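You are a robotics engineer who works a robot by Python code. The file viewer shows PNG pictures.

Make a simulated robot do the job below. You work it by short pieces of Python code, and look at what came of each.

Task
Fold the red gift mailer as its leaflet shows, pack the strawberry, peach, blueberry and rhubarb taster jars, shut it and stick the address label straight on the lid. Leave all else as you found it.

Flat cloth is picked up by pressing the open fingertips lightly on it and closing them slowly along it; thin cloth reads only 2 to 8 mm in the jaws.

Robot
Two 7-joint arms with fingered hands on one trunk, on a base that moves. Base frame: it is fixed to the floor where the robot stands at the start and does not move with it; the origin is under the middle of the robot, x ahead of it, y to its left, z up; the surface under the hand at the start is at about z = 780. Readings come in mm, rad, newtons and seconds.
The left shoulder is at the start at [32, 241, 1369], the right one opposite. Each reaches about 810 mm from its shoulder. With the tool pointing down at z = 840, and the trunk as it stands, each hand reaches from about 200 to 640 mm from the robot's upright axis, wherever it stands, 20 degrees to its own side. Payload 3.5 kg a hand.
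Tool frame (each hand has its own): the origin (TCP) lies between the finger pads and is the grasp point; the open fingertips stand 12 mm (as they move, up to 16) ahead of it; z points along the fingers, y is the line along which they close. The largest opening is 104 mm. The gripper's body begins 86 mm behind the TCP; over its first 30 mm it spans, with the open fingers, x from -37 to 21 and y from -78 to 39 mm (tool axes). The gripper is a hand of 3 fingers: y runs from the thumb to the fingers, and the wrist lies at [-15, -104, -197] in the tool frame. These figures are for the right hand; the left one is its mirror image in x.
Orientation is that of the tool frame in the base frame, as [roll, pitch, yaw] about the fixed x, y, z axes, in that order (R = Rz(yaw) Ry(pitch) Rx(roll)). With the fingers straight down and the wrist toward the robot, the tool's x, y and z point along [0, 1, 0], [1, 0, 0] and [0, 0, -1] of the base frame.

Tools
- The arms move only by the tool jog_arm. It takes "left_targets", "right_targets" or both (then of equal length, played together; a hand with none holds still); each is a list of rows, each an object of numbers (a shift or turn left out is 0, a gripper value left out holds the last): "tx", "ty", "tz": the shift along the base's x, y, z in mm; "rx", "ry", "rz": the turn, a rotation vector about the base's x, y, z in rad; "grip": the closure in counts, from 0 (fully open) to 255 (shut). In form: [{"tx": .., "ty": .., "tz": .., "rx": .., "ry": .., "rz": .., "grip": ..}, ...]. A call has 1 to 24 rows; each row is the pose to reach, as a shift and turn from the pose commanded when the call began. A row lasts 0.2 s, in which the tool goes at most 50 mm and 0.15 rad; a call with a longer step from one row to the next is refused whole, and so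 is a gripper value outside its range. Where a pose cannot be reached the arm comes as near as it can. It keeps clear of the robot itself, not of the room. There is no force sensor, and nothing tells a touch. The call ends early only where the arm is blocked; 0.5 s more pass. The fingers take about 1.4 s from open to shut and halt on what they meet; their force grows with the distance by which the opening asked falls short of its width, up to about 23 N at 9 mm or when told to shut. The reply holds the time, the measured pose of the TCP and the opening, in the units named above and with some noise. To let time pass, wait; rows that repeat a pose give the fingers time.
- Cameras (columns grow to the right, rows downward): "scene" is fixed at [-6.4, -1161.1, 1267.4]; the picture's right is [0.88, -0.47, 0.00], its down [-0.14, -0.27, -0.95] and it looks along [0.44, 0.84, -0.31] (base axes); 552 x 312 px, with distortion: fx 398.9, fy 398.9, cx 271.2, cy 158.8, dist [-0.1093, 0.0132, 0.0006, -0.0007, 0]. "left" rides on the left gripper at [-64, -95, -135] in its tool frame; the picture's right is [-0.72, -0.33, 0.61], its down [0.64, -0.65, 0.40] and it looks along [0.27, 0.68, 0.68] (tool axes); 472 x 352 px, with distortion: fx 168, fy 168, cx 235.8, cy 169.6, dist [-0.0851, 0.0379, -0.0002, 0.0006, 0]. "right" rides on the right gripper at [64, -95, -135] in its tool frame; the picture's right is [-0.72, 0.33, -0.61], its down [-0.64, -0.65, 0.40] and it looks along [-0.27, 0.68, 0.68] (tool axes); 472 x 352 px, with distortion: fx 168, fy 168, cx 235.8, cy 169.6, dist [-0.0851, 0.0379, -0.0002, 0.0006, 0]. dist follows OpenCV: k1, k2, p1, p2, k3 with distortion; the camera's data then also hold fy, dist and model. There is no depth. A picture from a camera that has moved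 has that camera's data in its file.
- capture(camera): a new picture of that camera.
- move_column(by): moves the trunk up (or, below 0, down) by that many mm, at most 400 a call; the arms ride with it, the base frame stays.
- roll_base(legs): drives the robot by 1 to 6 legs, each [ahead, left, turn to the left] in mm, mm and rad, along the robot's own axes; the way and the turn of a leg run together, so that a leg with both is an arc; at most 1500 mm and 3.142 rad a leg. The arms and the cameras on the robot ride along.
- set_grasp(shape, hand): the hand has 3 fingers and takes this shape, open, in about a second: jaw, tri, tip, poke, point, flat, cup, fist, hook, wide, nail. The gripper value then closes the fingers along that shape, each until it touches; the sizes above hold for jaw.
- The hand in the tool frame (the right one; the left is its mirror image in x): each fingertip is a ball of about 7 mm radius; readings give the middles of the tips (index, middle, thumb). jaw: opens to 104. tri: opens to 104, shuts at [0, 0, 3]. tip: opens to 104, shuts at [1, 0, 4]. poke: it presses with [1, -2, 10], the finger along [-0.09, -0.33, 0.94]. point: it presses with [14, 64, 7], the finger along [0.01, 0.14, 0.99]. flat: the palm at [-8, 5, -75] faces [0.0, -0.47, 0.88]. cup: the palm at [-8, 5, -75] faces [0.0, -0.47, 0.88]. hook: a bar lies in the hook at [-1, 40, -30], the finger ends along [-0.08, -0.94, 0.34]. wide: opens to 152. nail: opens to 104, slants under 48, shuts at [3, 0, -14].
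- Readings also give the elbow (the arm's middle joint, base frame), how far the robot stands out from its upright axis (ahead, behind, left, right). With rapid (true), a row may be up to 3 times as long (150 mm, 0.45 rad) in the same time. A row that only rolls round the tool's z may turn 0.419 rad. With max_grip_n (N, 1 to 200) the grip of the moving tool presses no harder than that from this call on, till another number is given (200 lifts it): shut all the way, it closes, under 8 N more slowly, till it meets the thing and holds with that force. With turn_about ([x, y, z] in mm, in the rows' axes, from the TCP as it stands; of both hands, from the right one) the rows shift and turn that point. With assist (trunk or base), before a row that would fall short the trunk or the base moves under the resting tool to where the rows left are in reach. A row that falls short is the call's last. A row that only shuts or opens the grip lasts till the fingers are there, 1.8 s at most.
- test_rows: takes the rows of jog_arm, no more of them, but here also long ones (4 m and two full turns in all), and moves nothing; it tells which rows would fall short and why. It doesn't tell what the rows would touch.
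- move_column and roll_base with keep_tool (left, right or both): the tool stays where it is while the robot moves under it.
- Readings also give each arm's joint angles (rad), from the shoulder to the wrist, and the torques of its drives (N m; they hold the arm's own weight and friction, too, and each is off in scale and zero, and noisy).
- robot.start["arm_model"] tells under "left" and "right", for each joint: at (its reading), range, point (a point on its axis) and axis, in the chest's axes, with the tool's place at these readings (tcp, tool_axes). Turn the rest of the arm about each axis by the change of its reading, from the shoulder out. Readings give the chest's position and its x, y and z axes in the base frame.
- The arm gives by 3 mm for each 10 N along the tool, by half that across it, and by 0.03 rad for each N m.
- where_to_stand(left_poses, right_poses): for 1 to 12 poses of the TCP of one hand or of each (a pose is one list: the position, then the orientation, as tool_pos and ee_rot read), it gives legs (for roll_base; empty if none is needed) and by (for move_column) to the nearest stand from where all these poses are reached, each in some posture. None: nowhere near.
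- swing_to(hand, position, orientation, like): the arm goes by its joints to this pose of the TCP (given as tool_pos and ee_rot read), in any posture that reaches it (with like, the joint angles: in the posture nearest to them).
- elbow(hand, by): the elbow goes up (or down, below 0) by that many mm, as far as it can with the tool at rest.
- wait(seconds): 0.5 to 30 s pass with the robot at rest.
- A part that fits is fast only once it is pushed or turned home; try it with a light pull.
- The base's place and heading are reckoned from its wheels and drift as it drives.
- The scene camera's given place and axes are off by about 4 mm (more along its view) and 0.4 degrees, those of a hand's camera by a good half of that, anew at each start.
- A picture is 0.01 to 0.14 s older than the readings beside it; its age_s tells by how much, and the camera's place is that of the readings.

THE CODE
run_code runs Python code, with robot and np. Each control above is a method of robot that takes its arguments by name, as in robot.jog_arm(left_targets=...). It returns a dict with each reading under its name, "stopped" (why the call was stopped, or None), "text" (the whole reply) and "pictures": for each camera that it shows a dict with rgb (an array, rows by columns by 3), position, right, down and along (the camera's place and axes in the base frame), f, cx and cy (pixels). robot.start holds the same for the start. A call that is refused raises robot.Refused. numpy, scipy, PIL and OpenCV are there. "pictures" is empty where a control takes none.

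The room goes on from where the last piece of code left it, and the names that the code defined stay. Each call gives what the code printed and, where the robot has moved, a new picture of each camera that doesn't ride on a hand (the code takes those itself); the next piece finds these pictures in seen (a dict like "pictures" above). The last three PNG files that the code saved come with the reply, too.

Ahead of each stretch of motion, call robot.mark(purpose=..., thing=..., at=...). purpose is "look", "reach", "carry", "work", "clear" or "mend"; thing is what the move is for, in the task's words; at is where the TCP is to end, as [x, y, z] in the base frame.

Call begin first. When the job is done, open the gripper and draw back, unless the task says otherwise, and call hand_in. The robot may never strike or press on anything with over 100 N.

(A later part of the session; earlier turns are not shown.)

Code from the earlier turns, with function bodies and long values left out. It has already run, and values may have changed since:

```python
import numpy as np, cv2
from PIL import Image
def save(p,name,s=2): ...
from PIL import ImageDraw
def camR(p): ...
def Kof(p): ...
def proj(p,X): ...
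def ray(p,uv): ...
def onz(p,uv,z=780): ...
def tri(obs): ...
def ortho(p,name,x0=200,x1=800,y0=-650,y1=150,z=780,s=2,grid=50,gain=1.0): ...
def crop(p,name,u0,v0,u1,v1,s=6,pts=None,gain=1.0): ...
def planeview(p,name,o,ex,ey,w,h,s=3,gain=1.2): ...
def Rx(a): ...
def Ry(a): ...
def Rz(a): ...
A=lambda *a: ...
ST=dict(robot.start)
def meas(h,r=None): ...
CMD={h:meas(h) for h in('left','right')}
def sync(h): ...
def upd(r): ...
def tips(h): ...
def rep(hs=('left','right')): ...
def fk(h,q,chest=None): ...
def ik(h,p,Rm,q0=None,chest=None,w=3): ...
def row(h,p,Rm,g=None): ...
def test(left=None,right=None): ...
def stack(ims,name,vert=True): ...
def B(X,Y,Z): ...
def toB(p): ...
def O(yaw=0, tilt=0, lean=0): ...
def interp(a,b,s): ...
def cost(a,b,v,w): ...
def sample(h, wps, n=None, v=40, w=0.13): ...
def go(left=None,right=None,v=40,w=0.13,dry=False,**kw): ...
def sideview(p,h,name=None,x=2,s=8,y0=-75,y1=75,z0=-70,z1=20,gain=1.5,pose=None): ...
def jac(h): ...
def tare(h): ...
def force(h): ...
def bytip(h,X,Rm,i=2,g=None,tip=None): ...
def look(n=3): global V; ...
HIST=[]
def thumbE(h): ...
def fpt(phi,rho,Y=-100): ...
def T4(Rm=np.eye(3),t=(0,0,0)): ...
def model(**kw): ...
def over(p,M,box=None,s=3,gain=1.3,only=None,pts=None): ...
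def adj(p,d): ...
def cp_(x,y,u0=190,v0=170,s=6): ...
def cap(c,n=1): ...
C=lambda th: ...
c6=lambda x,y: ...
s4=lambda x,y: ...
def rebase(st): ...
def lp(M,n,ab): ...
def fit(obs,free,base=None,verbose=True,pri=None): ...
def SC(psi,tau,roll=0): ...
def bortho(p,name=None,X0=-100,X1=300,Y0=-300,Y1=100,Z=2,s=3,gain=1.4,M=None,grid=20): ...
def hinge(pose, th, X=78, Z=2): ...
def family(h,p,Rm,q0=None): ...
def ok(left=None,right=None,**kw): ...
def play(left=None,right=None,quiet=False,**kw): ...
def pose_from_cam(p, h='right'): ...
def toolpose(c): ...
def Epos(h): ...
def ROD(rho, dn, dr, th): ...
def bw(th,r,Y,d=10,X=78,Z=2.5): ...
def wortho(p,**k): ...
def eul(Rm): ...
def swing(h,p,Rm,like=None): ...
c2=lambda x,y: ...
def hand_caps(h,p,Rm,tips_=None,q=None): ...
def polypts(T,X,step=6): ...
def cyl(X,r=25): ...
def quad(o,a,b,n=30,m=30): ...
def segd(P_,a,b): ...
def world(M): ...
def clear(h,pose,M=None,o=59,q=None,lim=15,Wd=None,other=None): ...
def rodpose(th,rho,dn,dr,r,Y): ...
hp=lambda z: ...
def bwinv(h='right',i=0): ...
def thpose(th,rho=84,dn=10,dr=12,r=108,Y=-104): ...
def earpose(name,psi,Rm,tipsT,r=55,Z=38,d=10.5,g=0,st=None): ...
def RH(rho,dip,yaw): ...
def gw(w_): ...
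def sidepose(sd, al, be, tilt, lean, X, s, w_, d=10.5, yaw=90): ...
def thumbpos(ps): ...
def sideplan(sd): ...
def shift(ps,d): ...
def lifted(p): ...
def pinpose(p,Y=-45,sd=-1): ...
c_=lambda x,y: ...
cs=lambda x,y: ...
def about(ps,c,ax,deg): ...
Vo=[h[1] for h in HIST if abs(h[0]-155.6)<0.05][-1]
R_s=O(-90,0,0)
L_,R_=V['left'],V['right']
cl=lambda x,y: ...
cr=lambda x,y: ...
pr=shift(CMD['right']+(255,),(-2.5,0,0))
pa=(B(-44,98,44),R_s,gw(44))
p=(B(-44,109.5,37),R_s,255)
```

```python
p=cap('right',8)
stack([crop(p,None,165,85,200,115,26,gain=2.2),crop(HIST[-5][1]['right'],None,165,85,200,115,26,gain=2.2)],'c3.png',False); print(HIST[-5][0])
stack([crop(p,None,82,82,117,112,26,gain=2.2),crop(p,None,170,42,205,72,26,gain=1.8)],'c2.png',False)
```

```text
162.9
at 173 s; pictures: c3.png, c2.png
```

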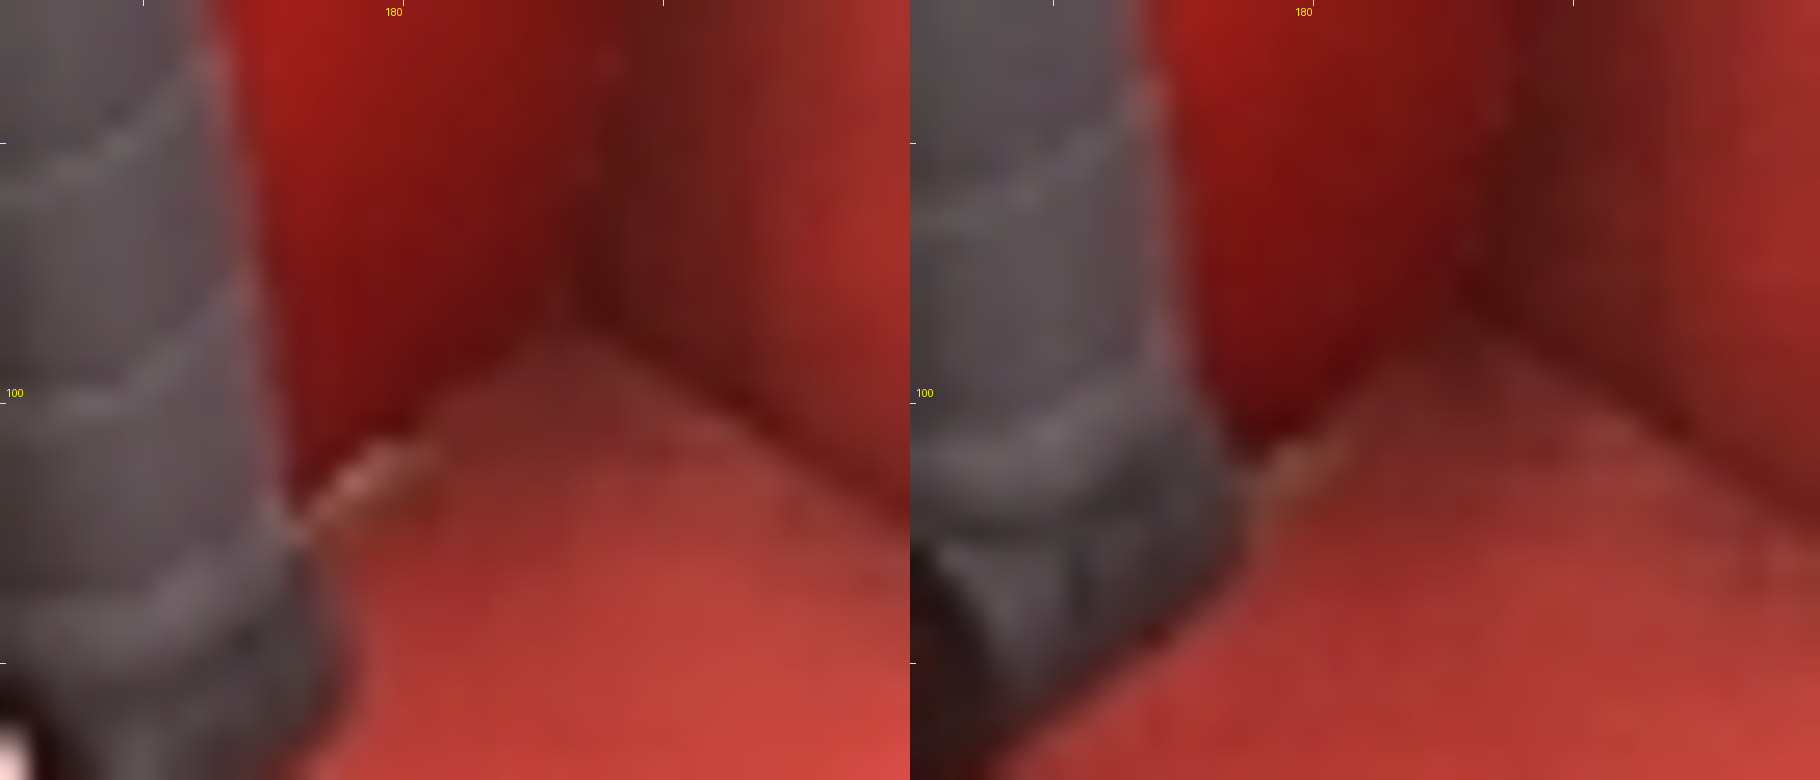

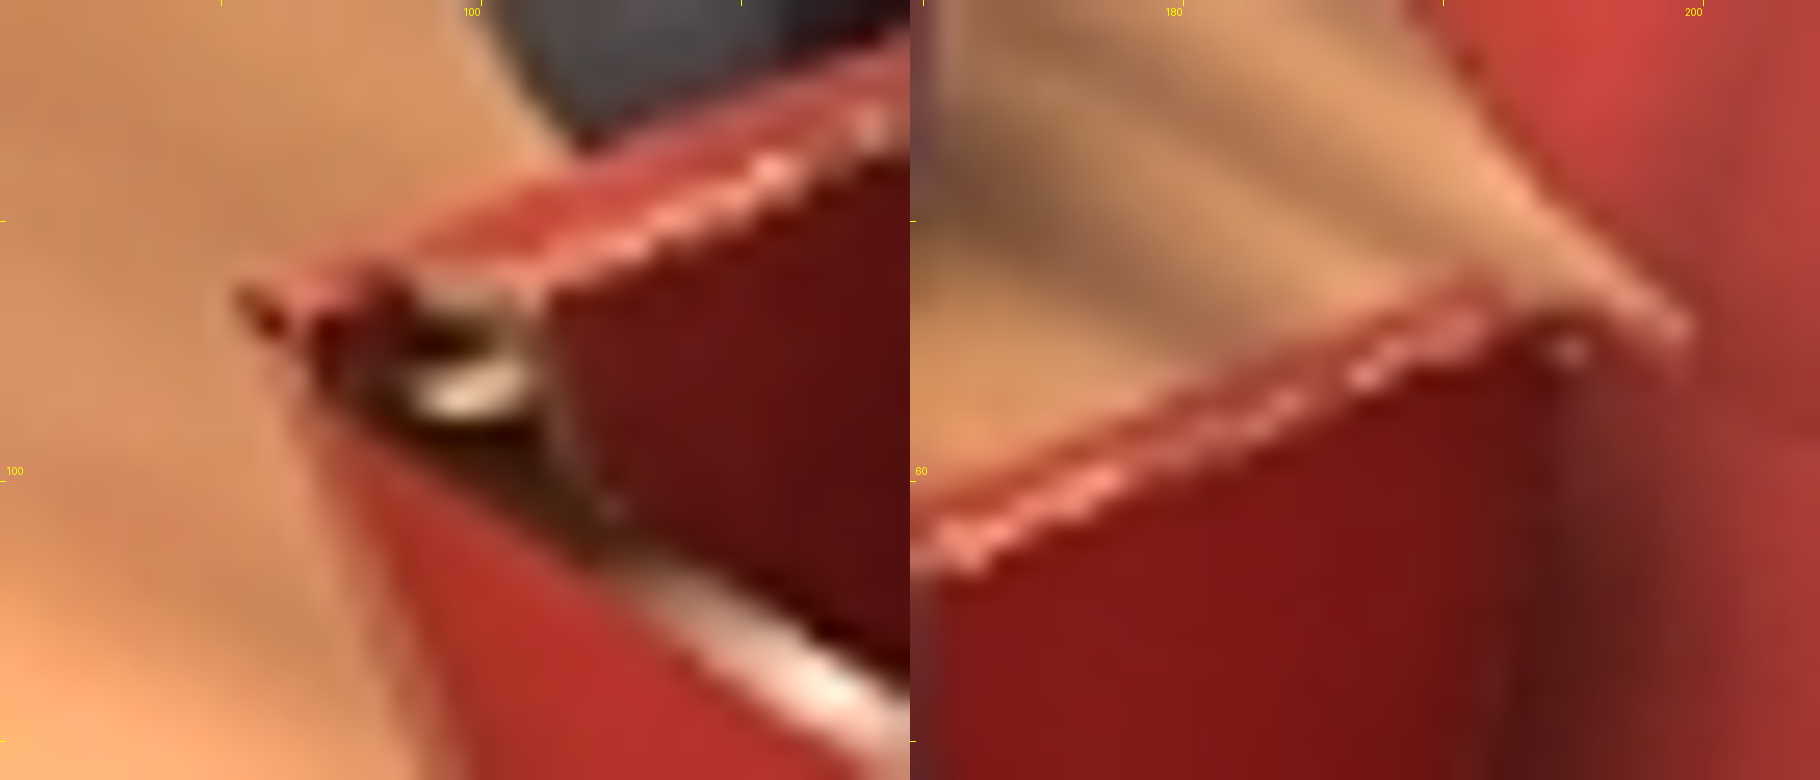

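```python
robot.mark(purpose='clear',thing='left side wall',at=[float(x) for x in B(-43,108,30)])
play(left=[(B(-43,110,20),R_s,gw(24)),(B(-43,108,28),R_s,gw(32))])
rep(['right'])
look()
stack([crop(V['left'],None,130,60,310,270,5,gain=1.5), crop(V['right'],None,70,10,230,170,6,gain=1.8)],'b3.png',False)
```

```text
t 174.0 stopped None
left [ 387.4 -149.   808.1] err [2.7 0.5 0.1] [-0.   0.   0.2] w 31.1 q [0.81, 0.74, -1.22, 1.77, -1.77, 0.93, 2.33] tq [9.32, 2.33, 4.65, 2.57, 0.21, -0.11, -0.01] elb [231.8, 165.8, 1063.5]
   tips [[380.5, -172.9, 803.4], [398.3, -172.7, 805.1], [387.9, -129.6, 806.8]]
t 174.0 stopped None
right [ 349.9 -299.9  823.7] err [ 2.3 -0.5  4.3] [ 0.4 -0.5 -0.2] w 0.3 q [0.25, 0.44, -0.92, 2.17, 0.04, -1.38, 1.11] tq [1.35, 0.75, 0.01, 0.42, 0.64, -0.48, -0.16] elb [125.4, -606.9, 960.9]
   tips [[353.6, -294.0, 821.5], [353.7, -311.7, 817.3], [341.8, -300.4, 822.1]]
at 174 s; pictures: scene, b3.png
```

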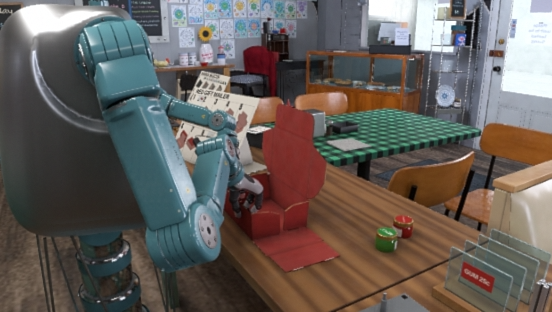

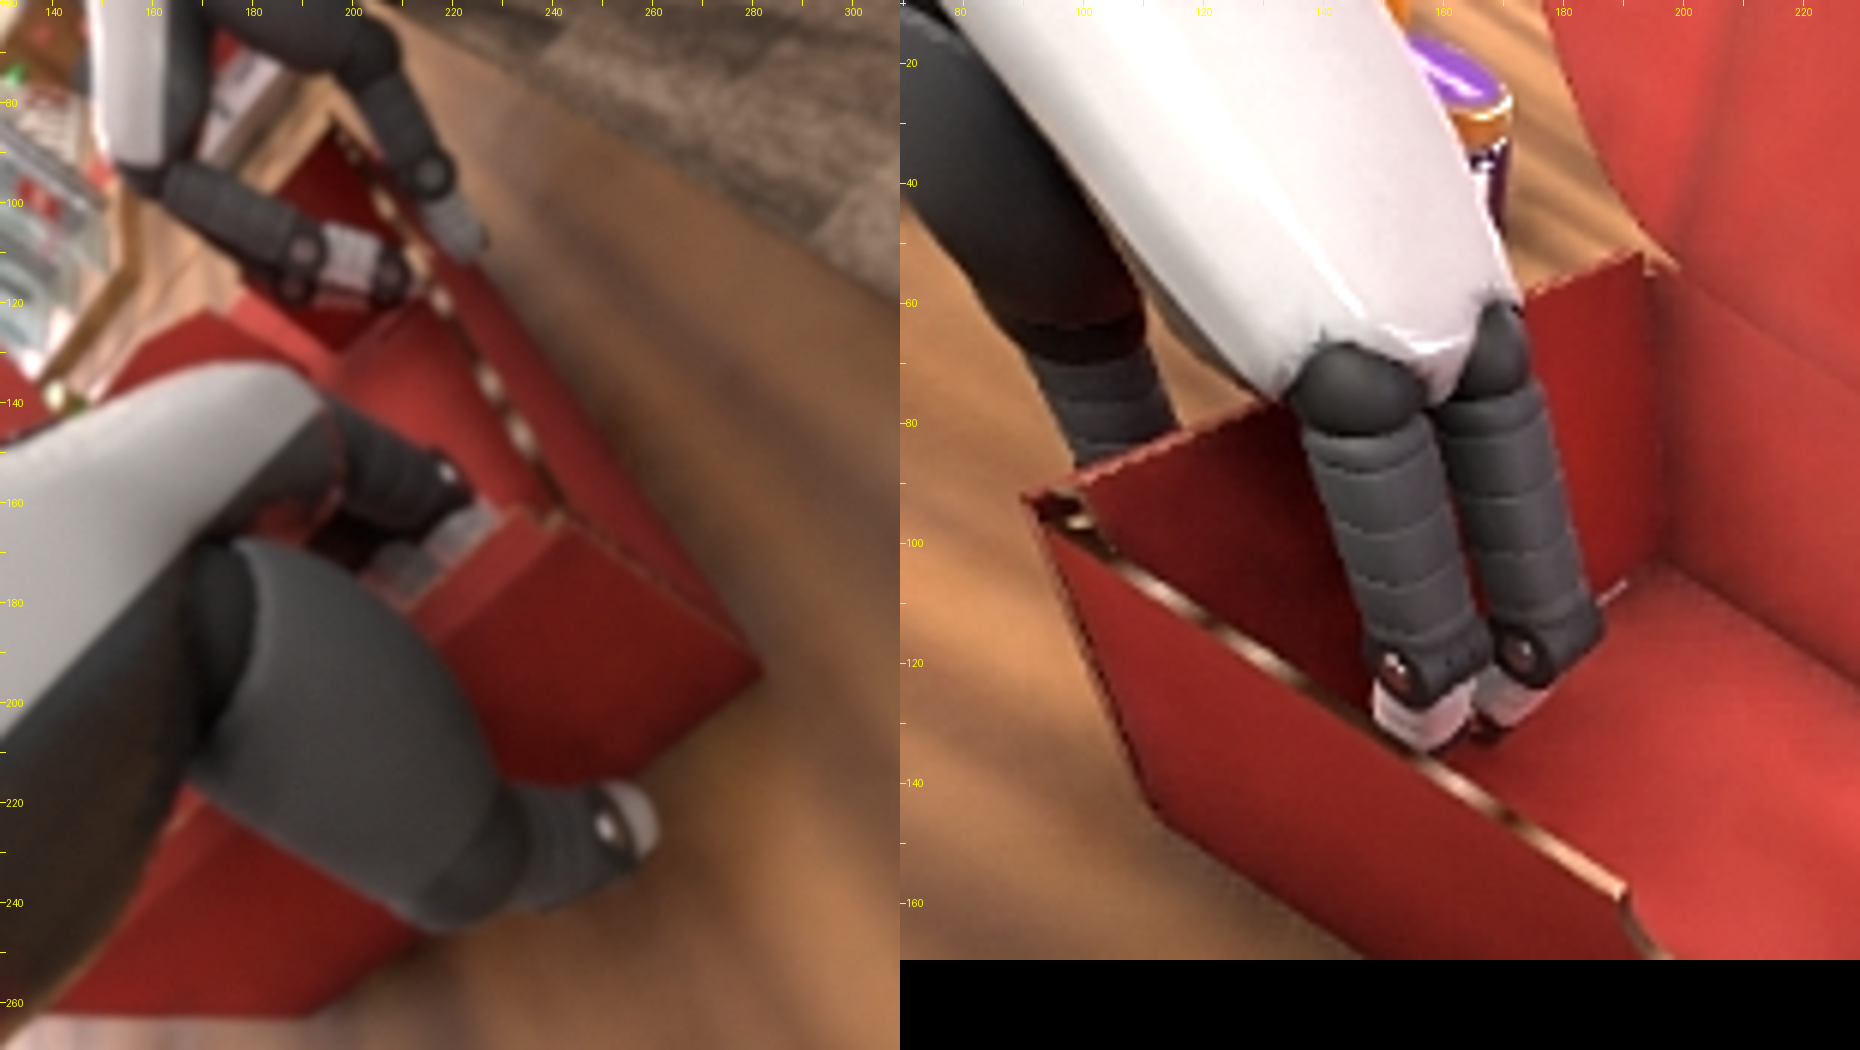

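```python
def closeups(X,maxd=330,half=16,s=9,n=10,t0=0,t1=1e9):
    out=[]
    for t,Vh in HIST:
        if not t0<=t<=t1: continue
        for c in('left','right'):
            p=Vh[c]; d=np.linalg.norm(X-p['position']); q=proj(p,X[None])[0]
            if d<maxd and half<q[0]<472-half and half<q[1]<352-half: out.append((d,t,c,q,p))
    out.sort(key=lambda x:x[0]); return out[:n]
for name,X in [('Lslot front',B(-40,108,2.5)),('Lslot back',B(40,108,2.5)),('Rslot front',B(-40,-108,2.5)),('Rslot back',B(40,-108,2.5))]:
    print(name,[(round(d),t,c,q.round()) for d,t,c,q,p in closeups(X,n=14)])
stack([crop(V['right'],None,270,170,350,260,10,gain=1.8),crop(Vo['right'],None,170,75,250,135,12,gain=1.3)],'c1.png',False)
```

```text
Lslot front [(144, 27.0, 'left', array([408., 289.])), (144, 23.9, 'left', array([408., 289.])), (144, 28.7, 'left', array([408., 289.])), (144, 31.0, 'left', array([408., 289.])), (144, 25.6, 'left', array([409., 289.])), (145, 22.7, 'left', array([404., 284.])), (146, 20.4, 'left', array([401., 286.])), (147, 37.4, 'left', array([410., 290.])), (147, 38.6, 'left', array([410., 290.])), (147, 42.7, 'left', array([410., 290.])), (147, 40.2, 'left', array([410., 290.])), (147, 43.8, 'left', array([410., 290.])), (147, 35.0, 'left', array([411., 291.])), (157, 14.8, 'left', array([290., 271.]))]
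Lslot back [(162, 28.7, 'left', array([275., 288.])), (162, 31.0, 'left', array([275., 288.])), (162, 25.6, 'left', array([275., 287.])), (162, 23.9, 'left', array([275., 287.])), (162, 27.0, 'left', array([275., 287.])), (163, 22.7, 'left', array([274., 284.])), (164, 35.0, 'left', array([277., 288.])), (164, 38.6, 'left', array([277., 288.])), (164, 40.2, 'left', array([277., 288.])), (164, 43.8, 'left', array([277., 288.])), (164, 42.7, 'left', array([277., 288.])), (164, 37.4, 'left', array([277., 288.])), (164, 20.4, 'left', array([273., 286.])), (199, 72.3, 'left', array([218., 298.]))]
Rslot front [(127, 27.0, 'right', array([162., 331.])), (171, 118.5, 'right', array([163., 315.])), (189, 22.7, 'right', array([223., 313.])), (190, 25.6, 'right', array([222., 310.])), (196, 120.0, 'right', array([151., 255.])), (205, 16.8, 'right', array([224., 273.])), (209, 28.7, 'right', array([154., 275.])), (217, 55.6, 'left', array([336., 194.])), (226, 20.4, 'right', array([251., 268.])), (228, 72.3, 'left', array([296., 100.])), (229, 76.9, 'left', array([295., 103.])), (229, 75.5, 'left', array([295., 103.])), (229, 74.3, 'left', array([296., 102.])), (236, 66.9, 'left', array([324., 166.]))]
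Rslot back [(187, 27.0, 'right', array([241., 304.])), (212, 23.9, 'right', array([252., 310.])), (222, 118.5, 'right', array([234., 311.])), (225, 103.6, 'right', array([275., 301.])), (245, 120.0, 'right', array([209., 254.])), (251, 55.6, 'left', array([310., 141.])), (252, 76.9, 'right', array([296., 286.])), (252, 22.7, 'right', array([260., 281.])), (254, 108.0, 'right', array([267., 165.])), (256, 74.3, 'right', array([290., 282.])), (257, 72.3, 'left', array([243., 123.])), (257, 25.6, 'right', array([257., 286.])), (258, 74.3, 'left', array([243., 124.])), (258, 76.9, 'left', array([243., 124.]))]
at 174 s; pictures: c1.png
```

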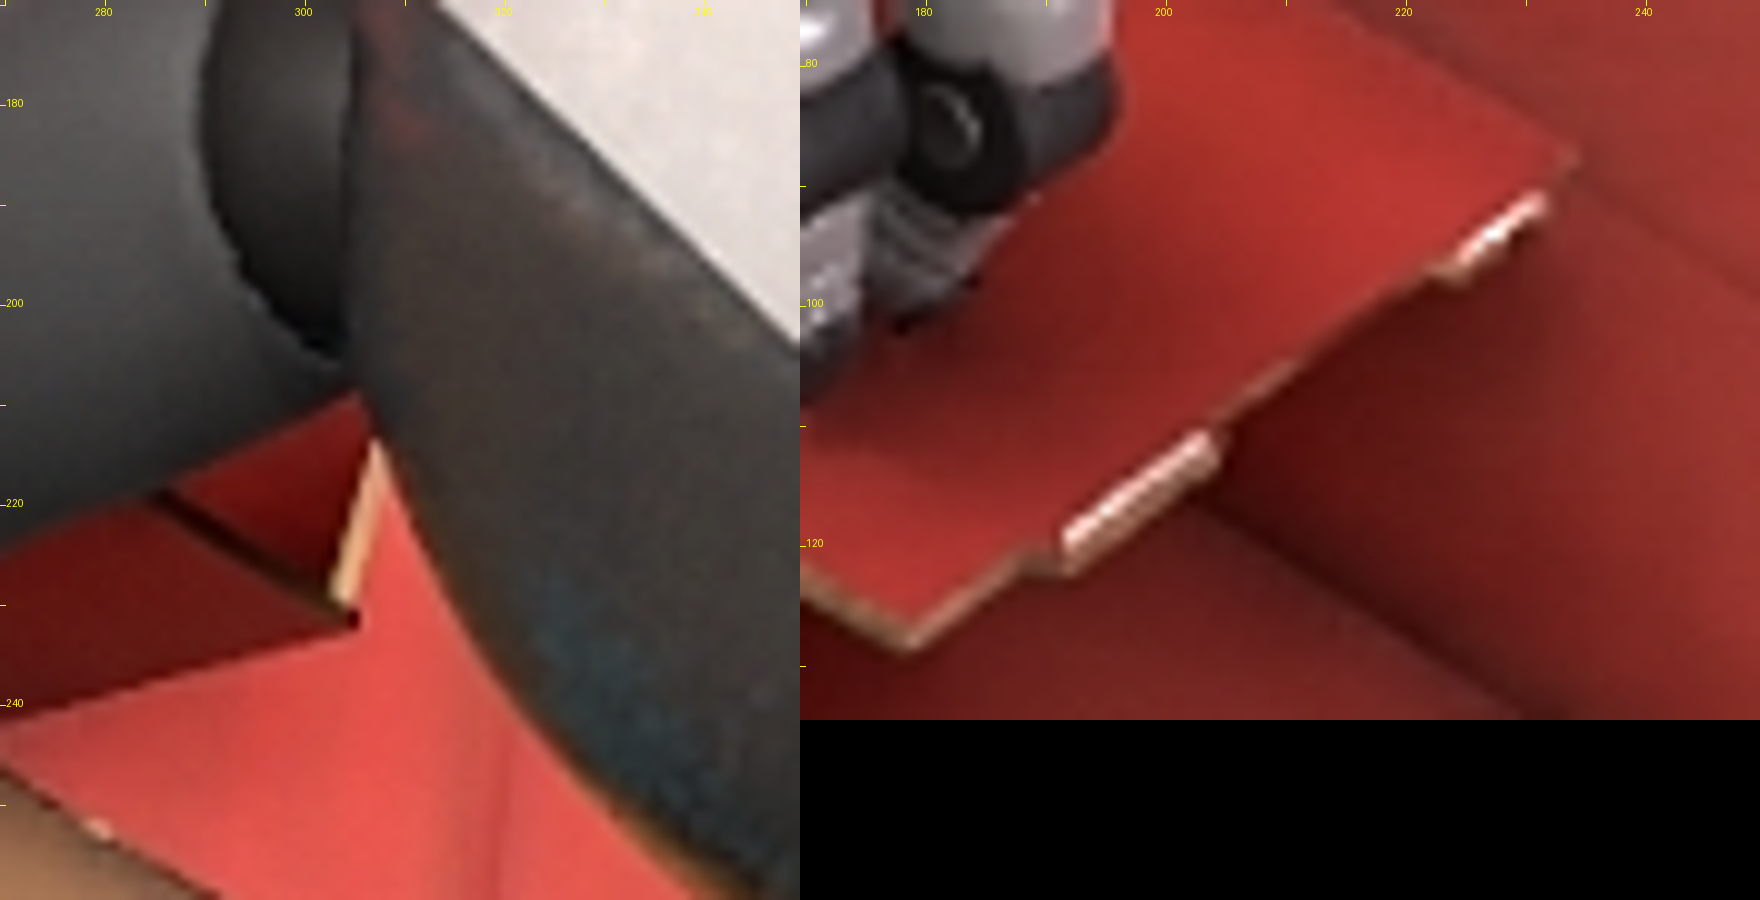

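```python
H=lambda t:[h[1] for h in HIST if abs(h[0]-t)<0.05][-1]
a=H(25.6)['left']; b=H(27.0)['right']
save(a,'c1.png',3); save(b,'c2.png',3)
```

```text
at 174 s; pictures: c1.png, c2.png
```

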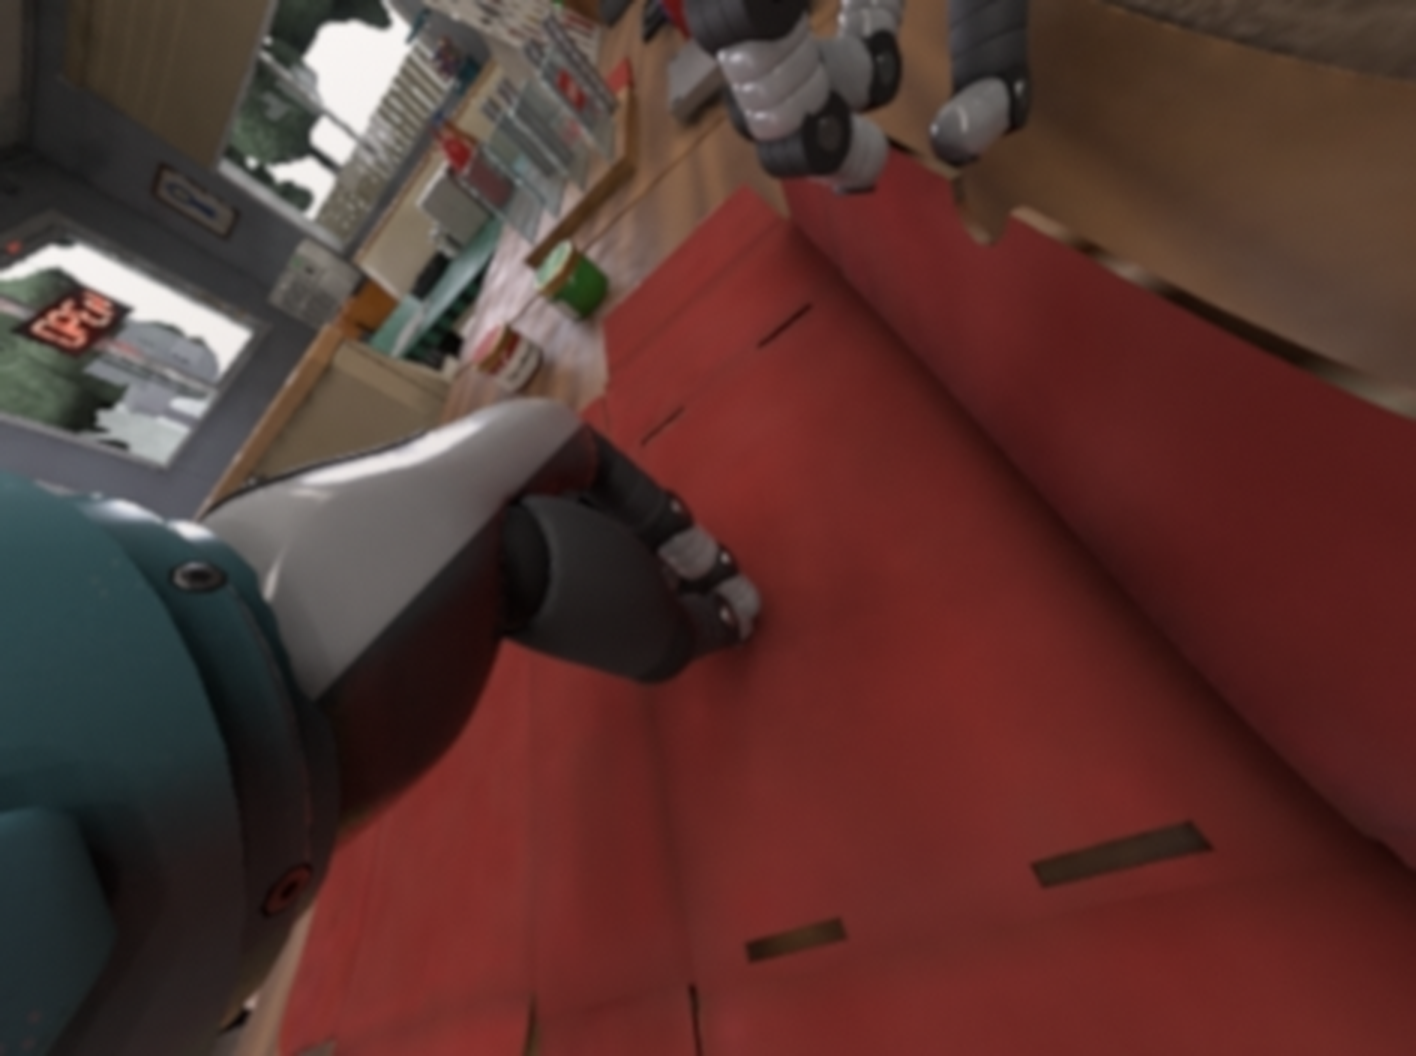

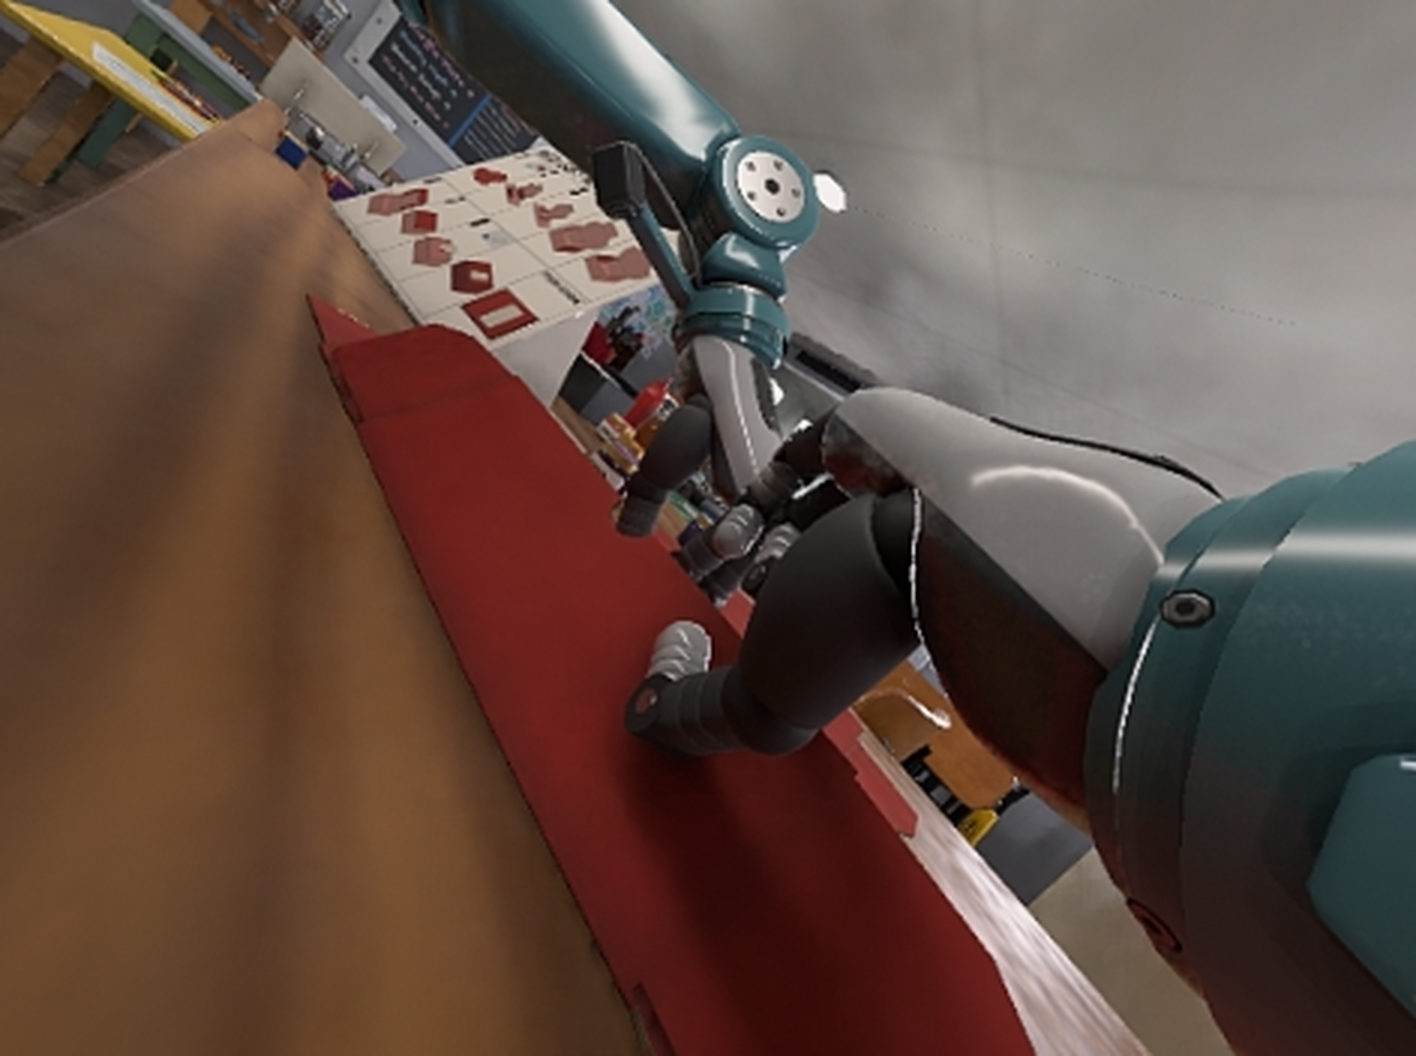

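```python
pts={'s1':[(1031,865),(1190,822),(1213,850),(1042,888)],'s2':[(745,943),(838,918),(847,938),(751,963)],'crease':[(1080,915),(1230,882),(860,965),(700,986)],'notch':[(692,987),(533,1000)]}
for k,v in pts.items(): print(k,[onz(a,A(x/3-.5,y/3-.5),782.3).round(1).tolist() for x,y in v])
crop(a,'c1.png',220,255,430,345,8,gain=2.0)
ims=[]
for t in [129.6,136.7,137.8,142.3,143.8,148.1,150.7,153.4]:
    ims.append(Image.fromarray(H(t)['left']['rgb']))
stack([np.concatenate([np.array(i) for i in ims[:4]],1),np.concatenate([np.array(i) for i in ims[4:]],1)],'c2.png')
```

```text
s1 [[418.9, -150.0, 782.3], [389.1, -156.5, 782.3], [388.1, -152.3, 782.3], [418.3, -146.0, 782.3]]
s2 [[496.2, -133.9, 782.3], [466.8, -140.1, 782.3], [465.2, -136.2, 782.3], [494.7, -129.7, 782.3]]
crease [[413.2, -141.9, 782.3], [388.3, -147.8, 782.3], [462.9, -131.2, 782.3], [512.8, -123.6, 782.3]]
notch [[515.8, -123.2, 782.3], [588.8, -114.0, 782.3]]
at 174 s; pictures: c1.png, c2.png
```

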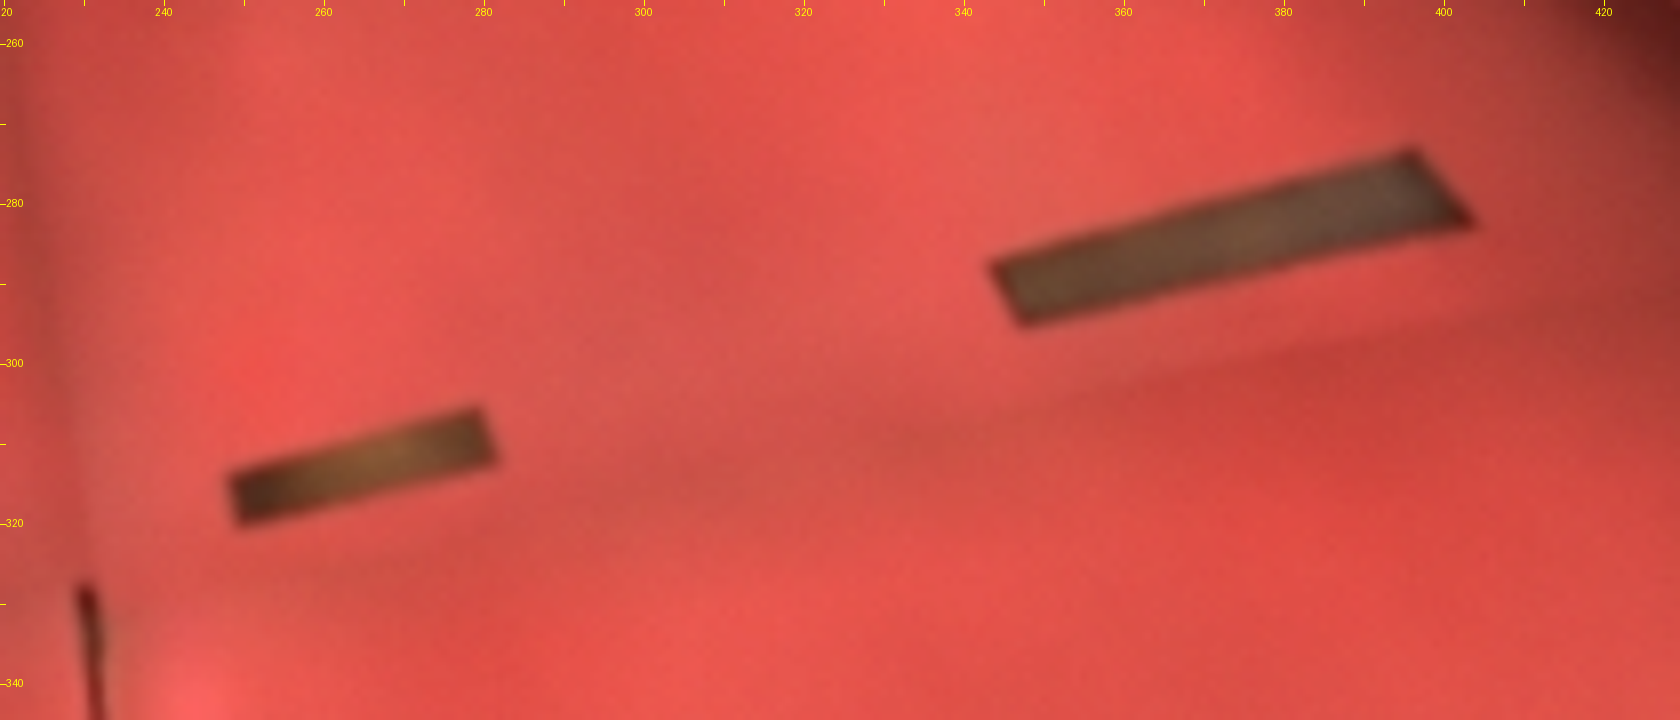

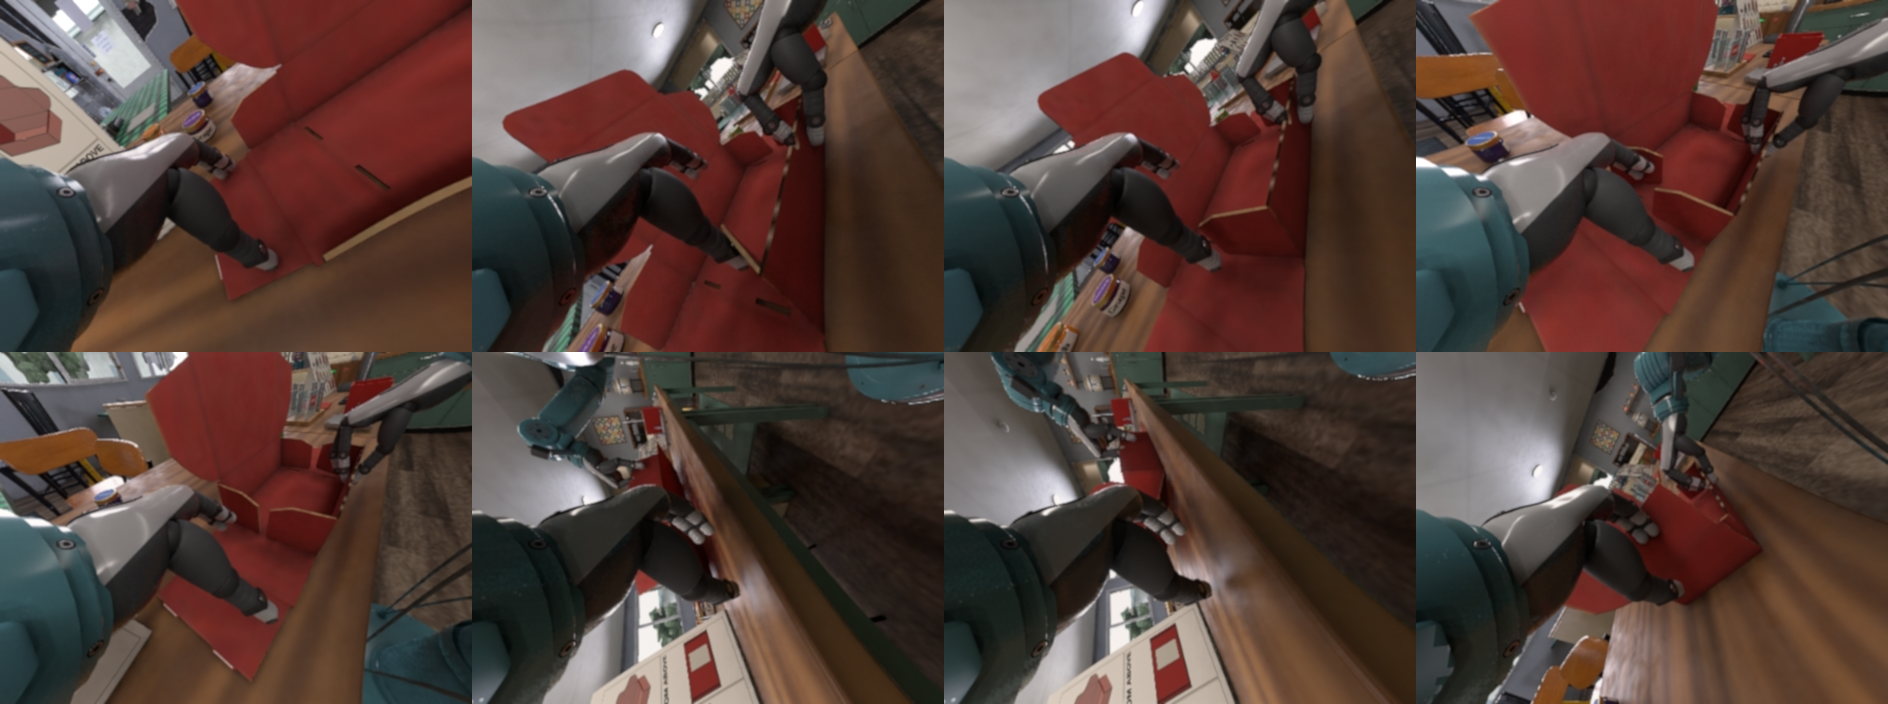

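```python
p1=H(143.8)['left']; p2=H(129.6)['left']; p3=H(142.3)['left']
stack([crop(p1,None,195,285,265,335,13,gain=1.5),crop(p2,None,200,250,260,305,12,gain=1.5)],'c1.png',False)
stack([crop(H(159.0)['right'],None,160,120,200,150,22,gain=1.3),crop(Vo['right'],None,175,102,215,132,22,gain=1.3)],'c2.png',False)
for t in [118.5,120.0,103.6,108.0,110.4]:
    p=H(t)['right']; print(t,[ (round(np.linalg.norm(B(x,-272,2)-p['position'])),proj(p,B(x,-272,2)[None])[0].round()) for x in(-40,40)])
```

```text
118.5 [(202, array([-10000., -10000.])), (247, array([-10000., -10000.]))]
120.0 [(197, array([-10000., -10000.])), (246, array([296., 593.]))]
103.6 [(207, array([-10000., -10000.])), (207, array([722., 408.]))]
108.0 [(276, array([432., 166.])), (291, array([383., 113.]))]
110.4 [(248, array([383., 209.])), (265, array([353., 148.]))]
at 174 s; pictures: c1.png, c2.png
```

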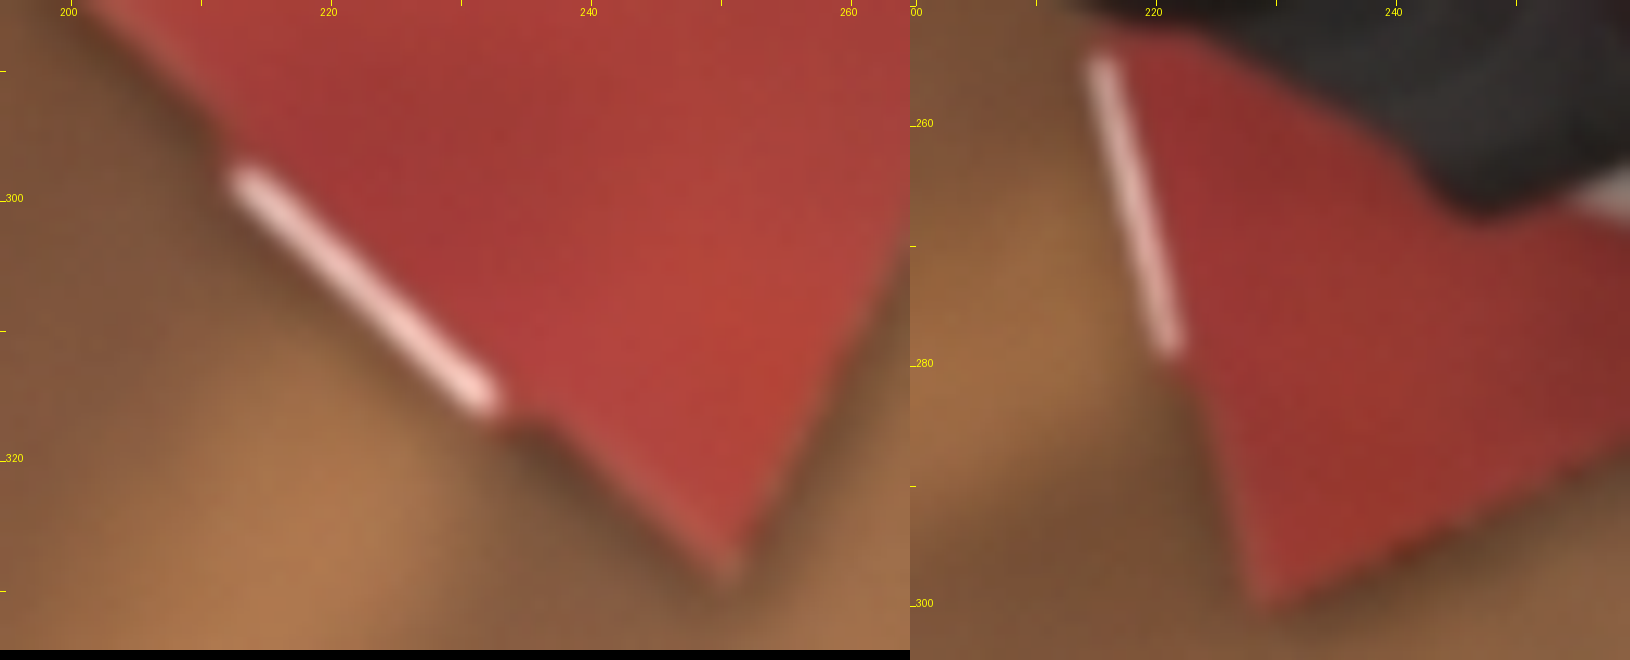

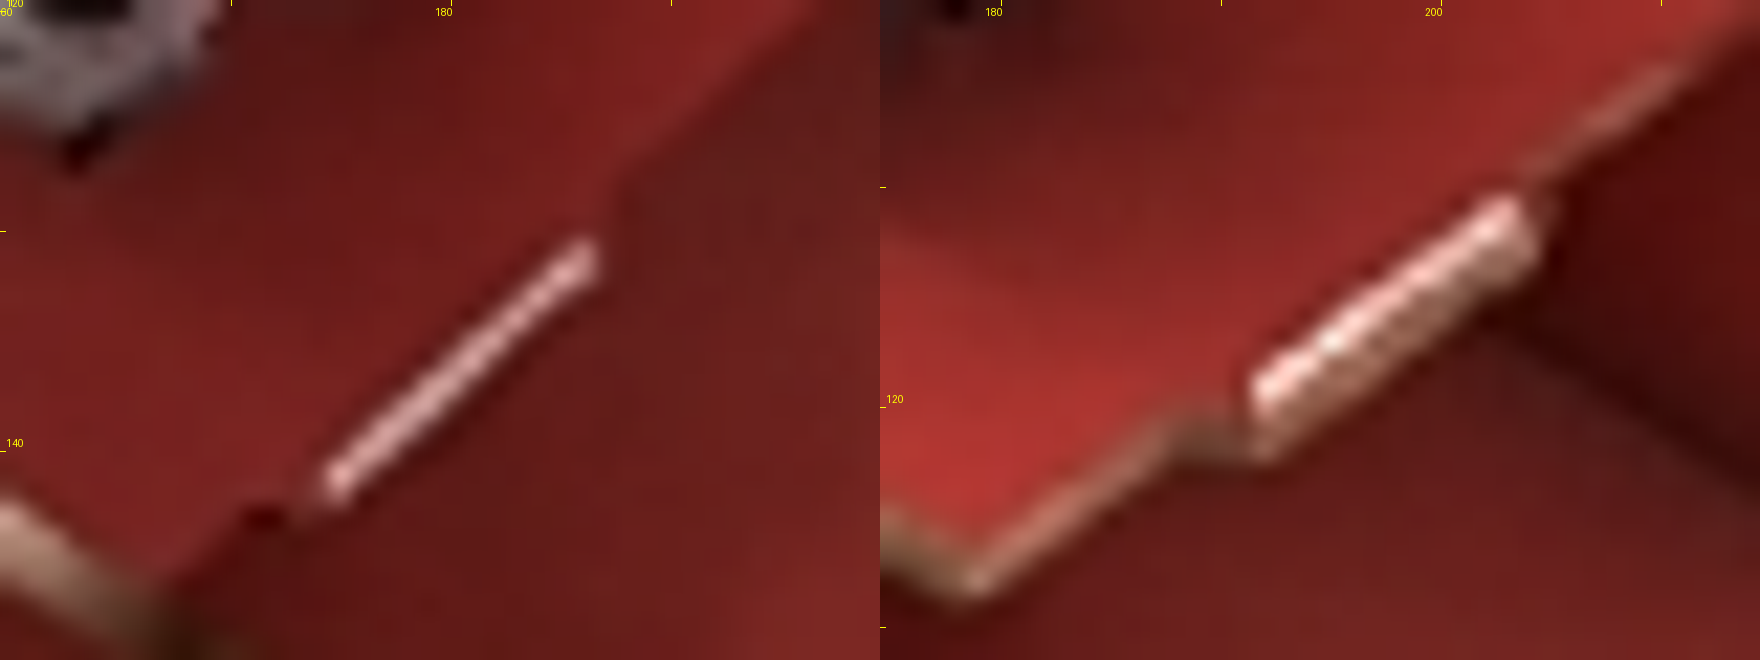

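```python
np.set_printoptions(linewidth=200)
for t,(u,v) in [(172.9,(178,103)),(174.0,(188,109)),(170.6,(178,103))]:
    im=H(t)['right']['rgb'].astype(int)
    print(t); print('G'); print(im[v-6:v+6,u-5:u+8,1]); print('R'); print(im[v-6:v+6,u-5:u+8,0])
for t in [162.9,170.6,172.9]:
    p=H(t)['right']; print(t,'slot end',proj(p,np.array([B(54.5,106.3,2.5),B(54.5,110.5,2.5),B(24,106.3,2.5),B(77,106.3,2.5)])).round(1).tolist())
```

```text
172.9
G
[[40 34 21 11 11 10 10 10  9 10  9 10 11]
 [37 35 21 12 11 10 10  9  8  9  9 11 16]
 [36 36 23 13 12 10  9  9  7 11 13 18 18]
 [36 35 27 13 11  9  9  8 12 19 20 20 20]
 [36 36 30 14 11  9  9  9 18 20 20 20 19]
 [34 35 31 14  9 14 35 30 26 19 20 20 20]
 [34 34 33 14 16 44 35 26 20 21 20 21 21]
 [35 35 41 21 35 31 25 20 19 21 21 20 22]
 [34 37 41 39 27 26 21 20 18 23 22 22 23]
 [38 39 38 27 26 24 22 21 21 22 21 22 24]
 [40 37 33 24 27 25 24 23 23 23 22 24 26]
 [37 33 28 26 28 28 26 25 24 24 24 27 27]]
R
[[50 53 53 53 57 55 53 51 48 47 45 44 43]
 [46 52 51 53 55 53 52 49 46 45 43 43 47]
 [46 52 50 51 54 52 50 48 44 46 46 49 48]
 [45 49 53 49 51 49 48 44 47 52 53 51 51]
 [44 49 53 48 49 47 43 42 50 52 53 53 52]
 [43 47 54 46 44 47 64 58 56 52 55 56 56]
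 [43 46 53 43 48 73 62 54 53 57 59 60 60]
 [43 46 57 45 63 60 56 54 56 60 62 62 64]
 [41 46 53 58 54 59 59 61 60 66 66 66 67]
 [45 46 47 42 52 59 64 66 66 69 68 69 71]
 [46 43 40 36 50 61 69 70 71 72 71 73 75]
 [45 40 35 37 48 62 71 75 74 75 75 78 78]]
174.0
G
[[34 20 18 17 16 15 16 16 15 16 15 14 14]
 [33 20 16 17 16 16 16 15 16 17 19 20 16]
 [33 22 15 15 16 16 15 16 16 18 21 20 18]
 [42 30 17 16 15 14 13 31 21 20 22 22 20]
 [48 36 17 14 14 13 38 64 28 19 20 22 23]
 [45 40 22 16 20 40 55 26 19 21 23 25 26]
 [43 38 23 35 61 45 24 19 21 22 25 27 26]
 [36 33 25 52 43 19 22 23 23 25 26 26 28]
 [32 33 26 27 27 24 25 25 24 25 27 28 28]
 [30 33 27 22 28 25 25 27 25 26 27 27 28]
 [32 30 29 25 27 28 26 27 26 27 28 28 29]
 [33 31 28 20 24 32 30 29 29 29 30 30 30]]
R
[[62 64 71 73 70 69 68 67 63 61 55 51 48]
 [59 62 69 71 70 68 66 64 61 59 57 54 49]
 [56 60 65 68 68 66 62 60 57 56 57 55 52]
 [62 65 63 66 65 61 56 70 59 56 58 58 57]
 [64 65 58 61 60 56 75 99 63 55 57 61 62]
 [56 62 55 57 62 78 91 61 55 60 62 66 68]
 [50 52 47 67 97 82 62 57 61 64 67 71 72]
 [42 42 40 76 76 58 64 65 66 69 71 73 75]
 [37 39 37 46 60 66 70 70 69 72 74 77 78]
 [35 39 35 39 59 68 72 75 73 75 76 78 80]
 [38 36 37 41 58 72 76 77 76 78 80 81 83]
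 [38 37 37 37 56 77 82 82 82 82 83 85 85]]
170.6
G
[[37 36 36 35 34 18  8  8  8  8  8  8 10]
 [38 37 36 34 42 32  9  8  8  7  7  9 15]
 [36 36 37 36 40 35  7  6  5  9 16 18 18]
 [36 35 40 41 38 34 12  6 11 19 20 18 18]
 [37 39 42 41 37 35 24 12 20 22 19 19 18]
 [43 43 42 38 32 31 31 27 26 20 19 18 19]
 [42 40 37 31 26 32 32 29 24 22 21 21 21]
 [35 33 28 26 25 31 30 23 23 21 21 21 20]
 [28 25 27 31 28 31 28 23 24 24 23 23 22]
 [30 30 29 31 29 28 25 19 25 24 23 22 23]
 [33 30 30 32 28 25 22 17 24 23 23 22 24]
 [34 28 30 27 25 22 18 18 26 25 24 25 25]]
R
[[43 43 43 44 48 43 44 48 47 45 43 41 41]
 [44 43 42 42 55 55 42 45 45 42 40 40 45]
 [41 41 43 43 50 53 36 39 39 43 48 48 48]
 [41 41 46 47 47 48 35 35 43 52 53 51 50]
 [42 45 47 46 44 45 41 36 50 54 53 53 52]
 [49 49 47 43 38 38 43 47 55 54 55 54 55]
 [48 46 42 36 31 38 41 47 53 58 60 60 60]
 [40 39 33 31 30 37 38 41 52 60 63 63 62]
 [33 30 32 36 33 37 36 40 55 65 68 68 66]
 [35 34 34 37 35 34 35 38 58 67 71 70 69]
 [38 34 35 38 34 33 33 38 59 69 72 72 73]
 [39 32 35 34 33 32 35 46 66 72 74 76 76]]
162.9 slot end [[180.6, 101.6], [178.5, 100.3], [168.6, 109.8], [188.5, 96.3]]
170.6 slot end [[181.2, 102.8], [179.1, 101.4], [169.3, 110.9], [189.0, 97.5]]
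172.9 slot end [[181.9, 102.7], [179.9, 101.3], [170.0, 110.7], [189.7, 97.4]]
at 174 s; pictures: none, as the robot has not moved
```

```python
def endprof(p,a1,be,al=90,y0=113.0,z0=75.0,X=-73.5,w_=6.3):
    h1=A(y0-0*np.cos(np.radians(al)),z0); a=np.radians(a1+al-90); b=np.radians(be+al-90)
    d1=A(-np.sin(a),np.cos(a)); h2=h1+w_*d1; d2=A(-np.sin(b),np.cos(b))
    n1=A(d1[1],-d1[0]); n2=A(d2[1],-d2[0])
    polys=[[(X,*(h1+s*1.5*n1+t*d1)) for s,t in[(1,0),(1,w_),(-1,w_),(-1,0)]],[(X,*(h2+s*1.5*n2+t*d2)) for s,t in[(1,0),(1,12),(-1,12),(-1,0)]],[(-77.5,y0+s*1.5,z0+t) for s,t in[(1,0),(1,-12),(-1,-12),(-1,0)]]]
    return [proj(p,np.array([B(*x) for x in P])) for P in polys]
def drawprof(p,a1,be,anchor,box=(84,84,112,108),s=22,**k):
    im=crop(p,None,*box,s,gain=2.3); D=ImageDraw.Draw(im); Q=endprof(p,a1,be,**k); off=A(*anchor)-Q[2][0]
    for q in Q:
        q=(q+off-A(box[0],box[1])+.5)*s; D.line([tuple(x) for x in np.r_[q,q[:1]]],fill=(0,255,255))
    D.text((20,20),str(a1),fill=(0,0,0)); return im
p=H(172.9)['right']
p2=H(174.0)['right']
stack([np.concatenate([np.array(drawprof(p,a,180,(90.4,92.6))) for a in(60,75,90)],1),np.concatenate([np.array(drawprof(p2,a,158,(89.4,92.1))) for a in(45,60,75)],1)],'c1.png')
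```

```text
at 174 s; pictures: c1.png
```

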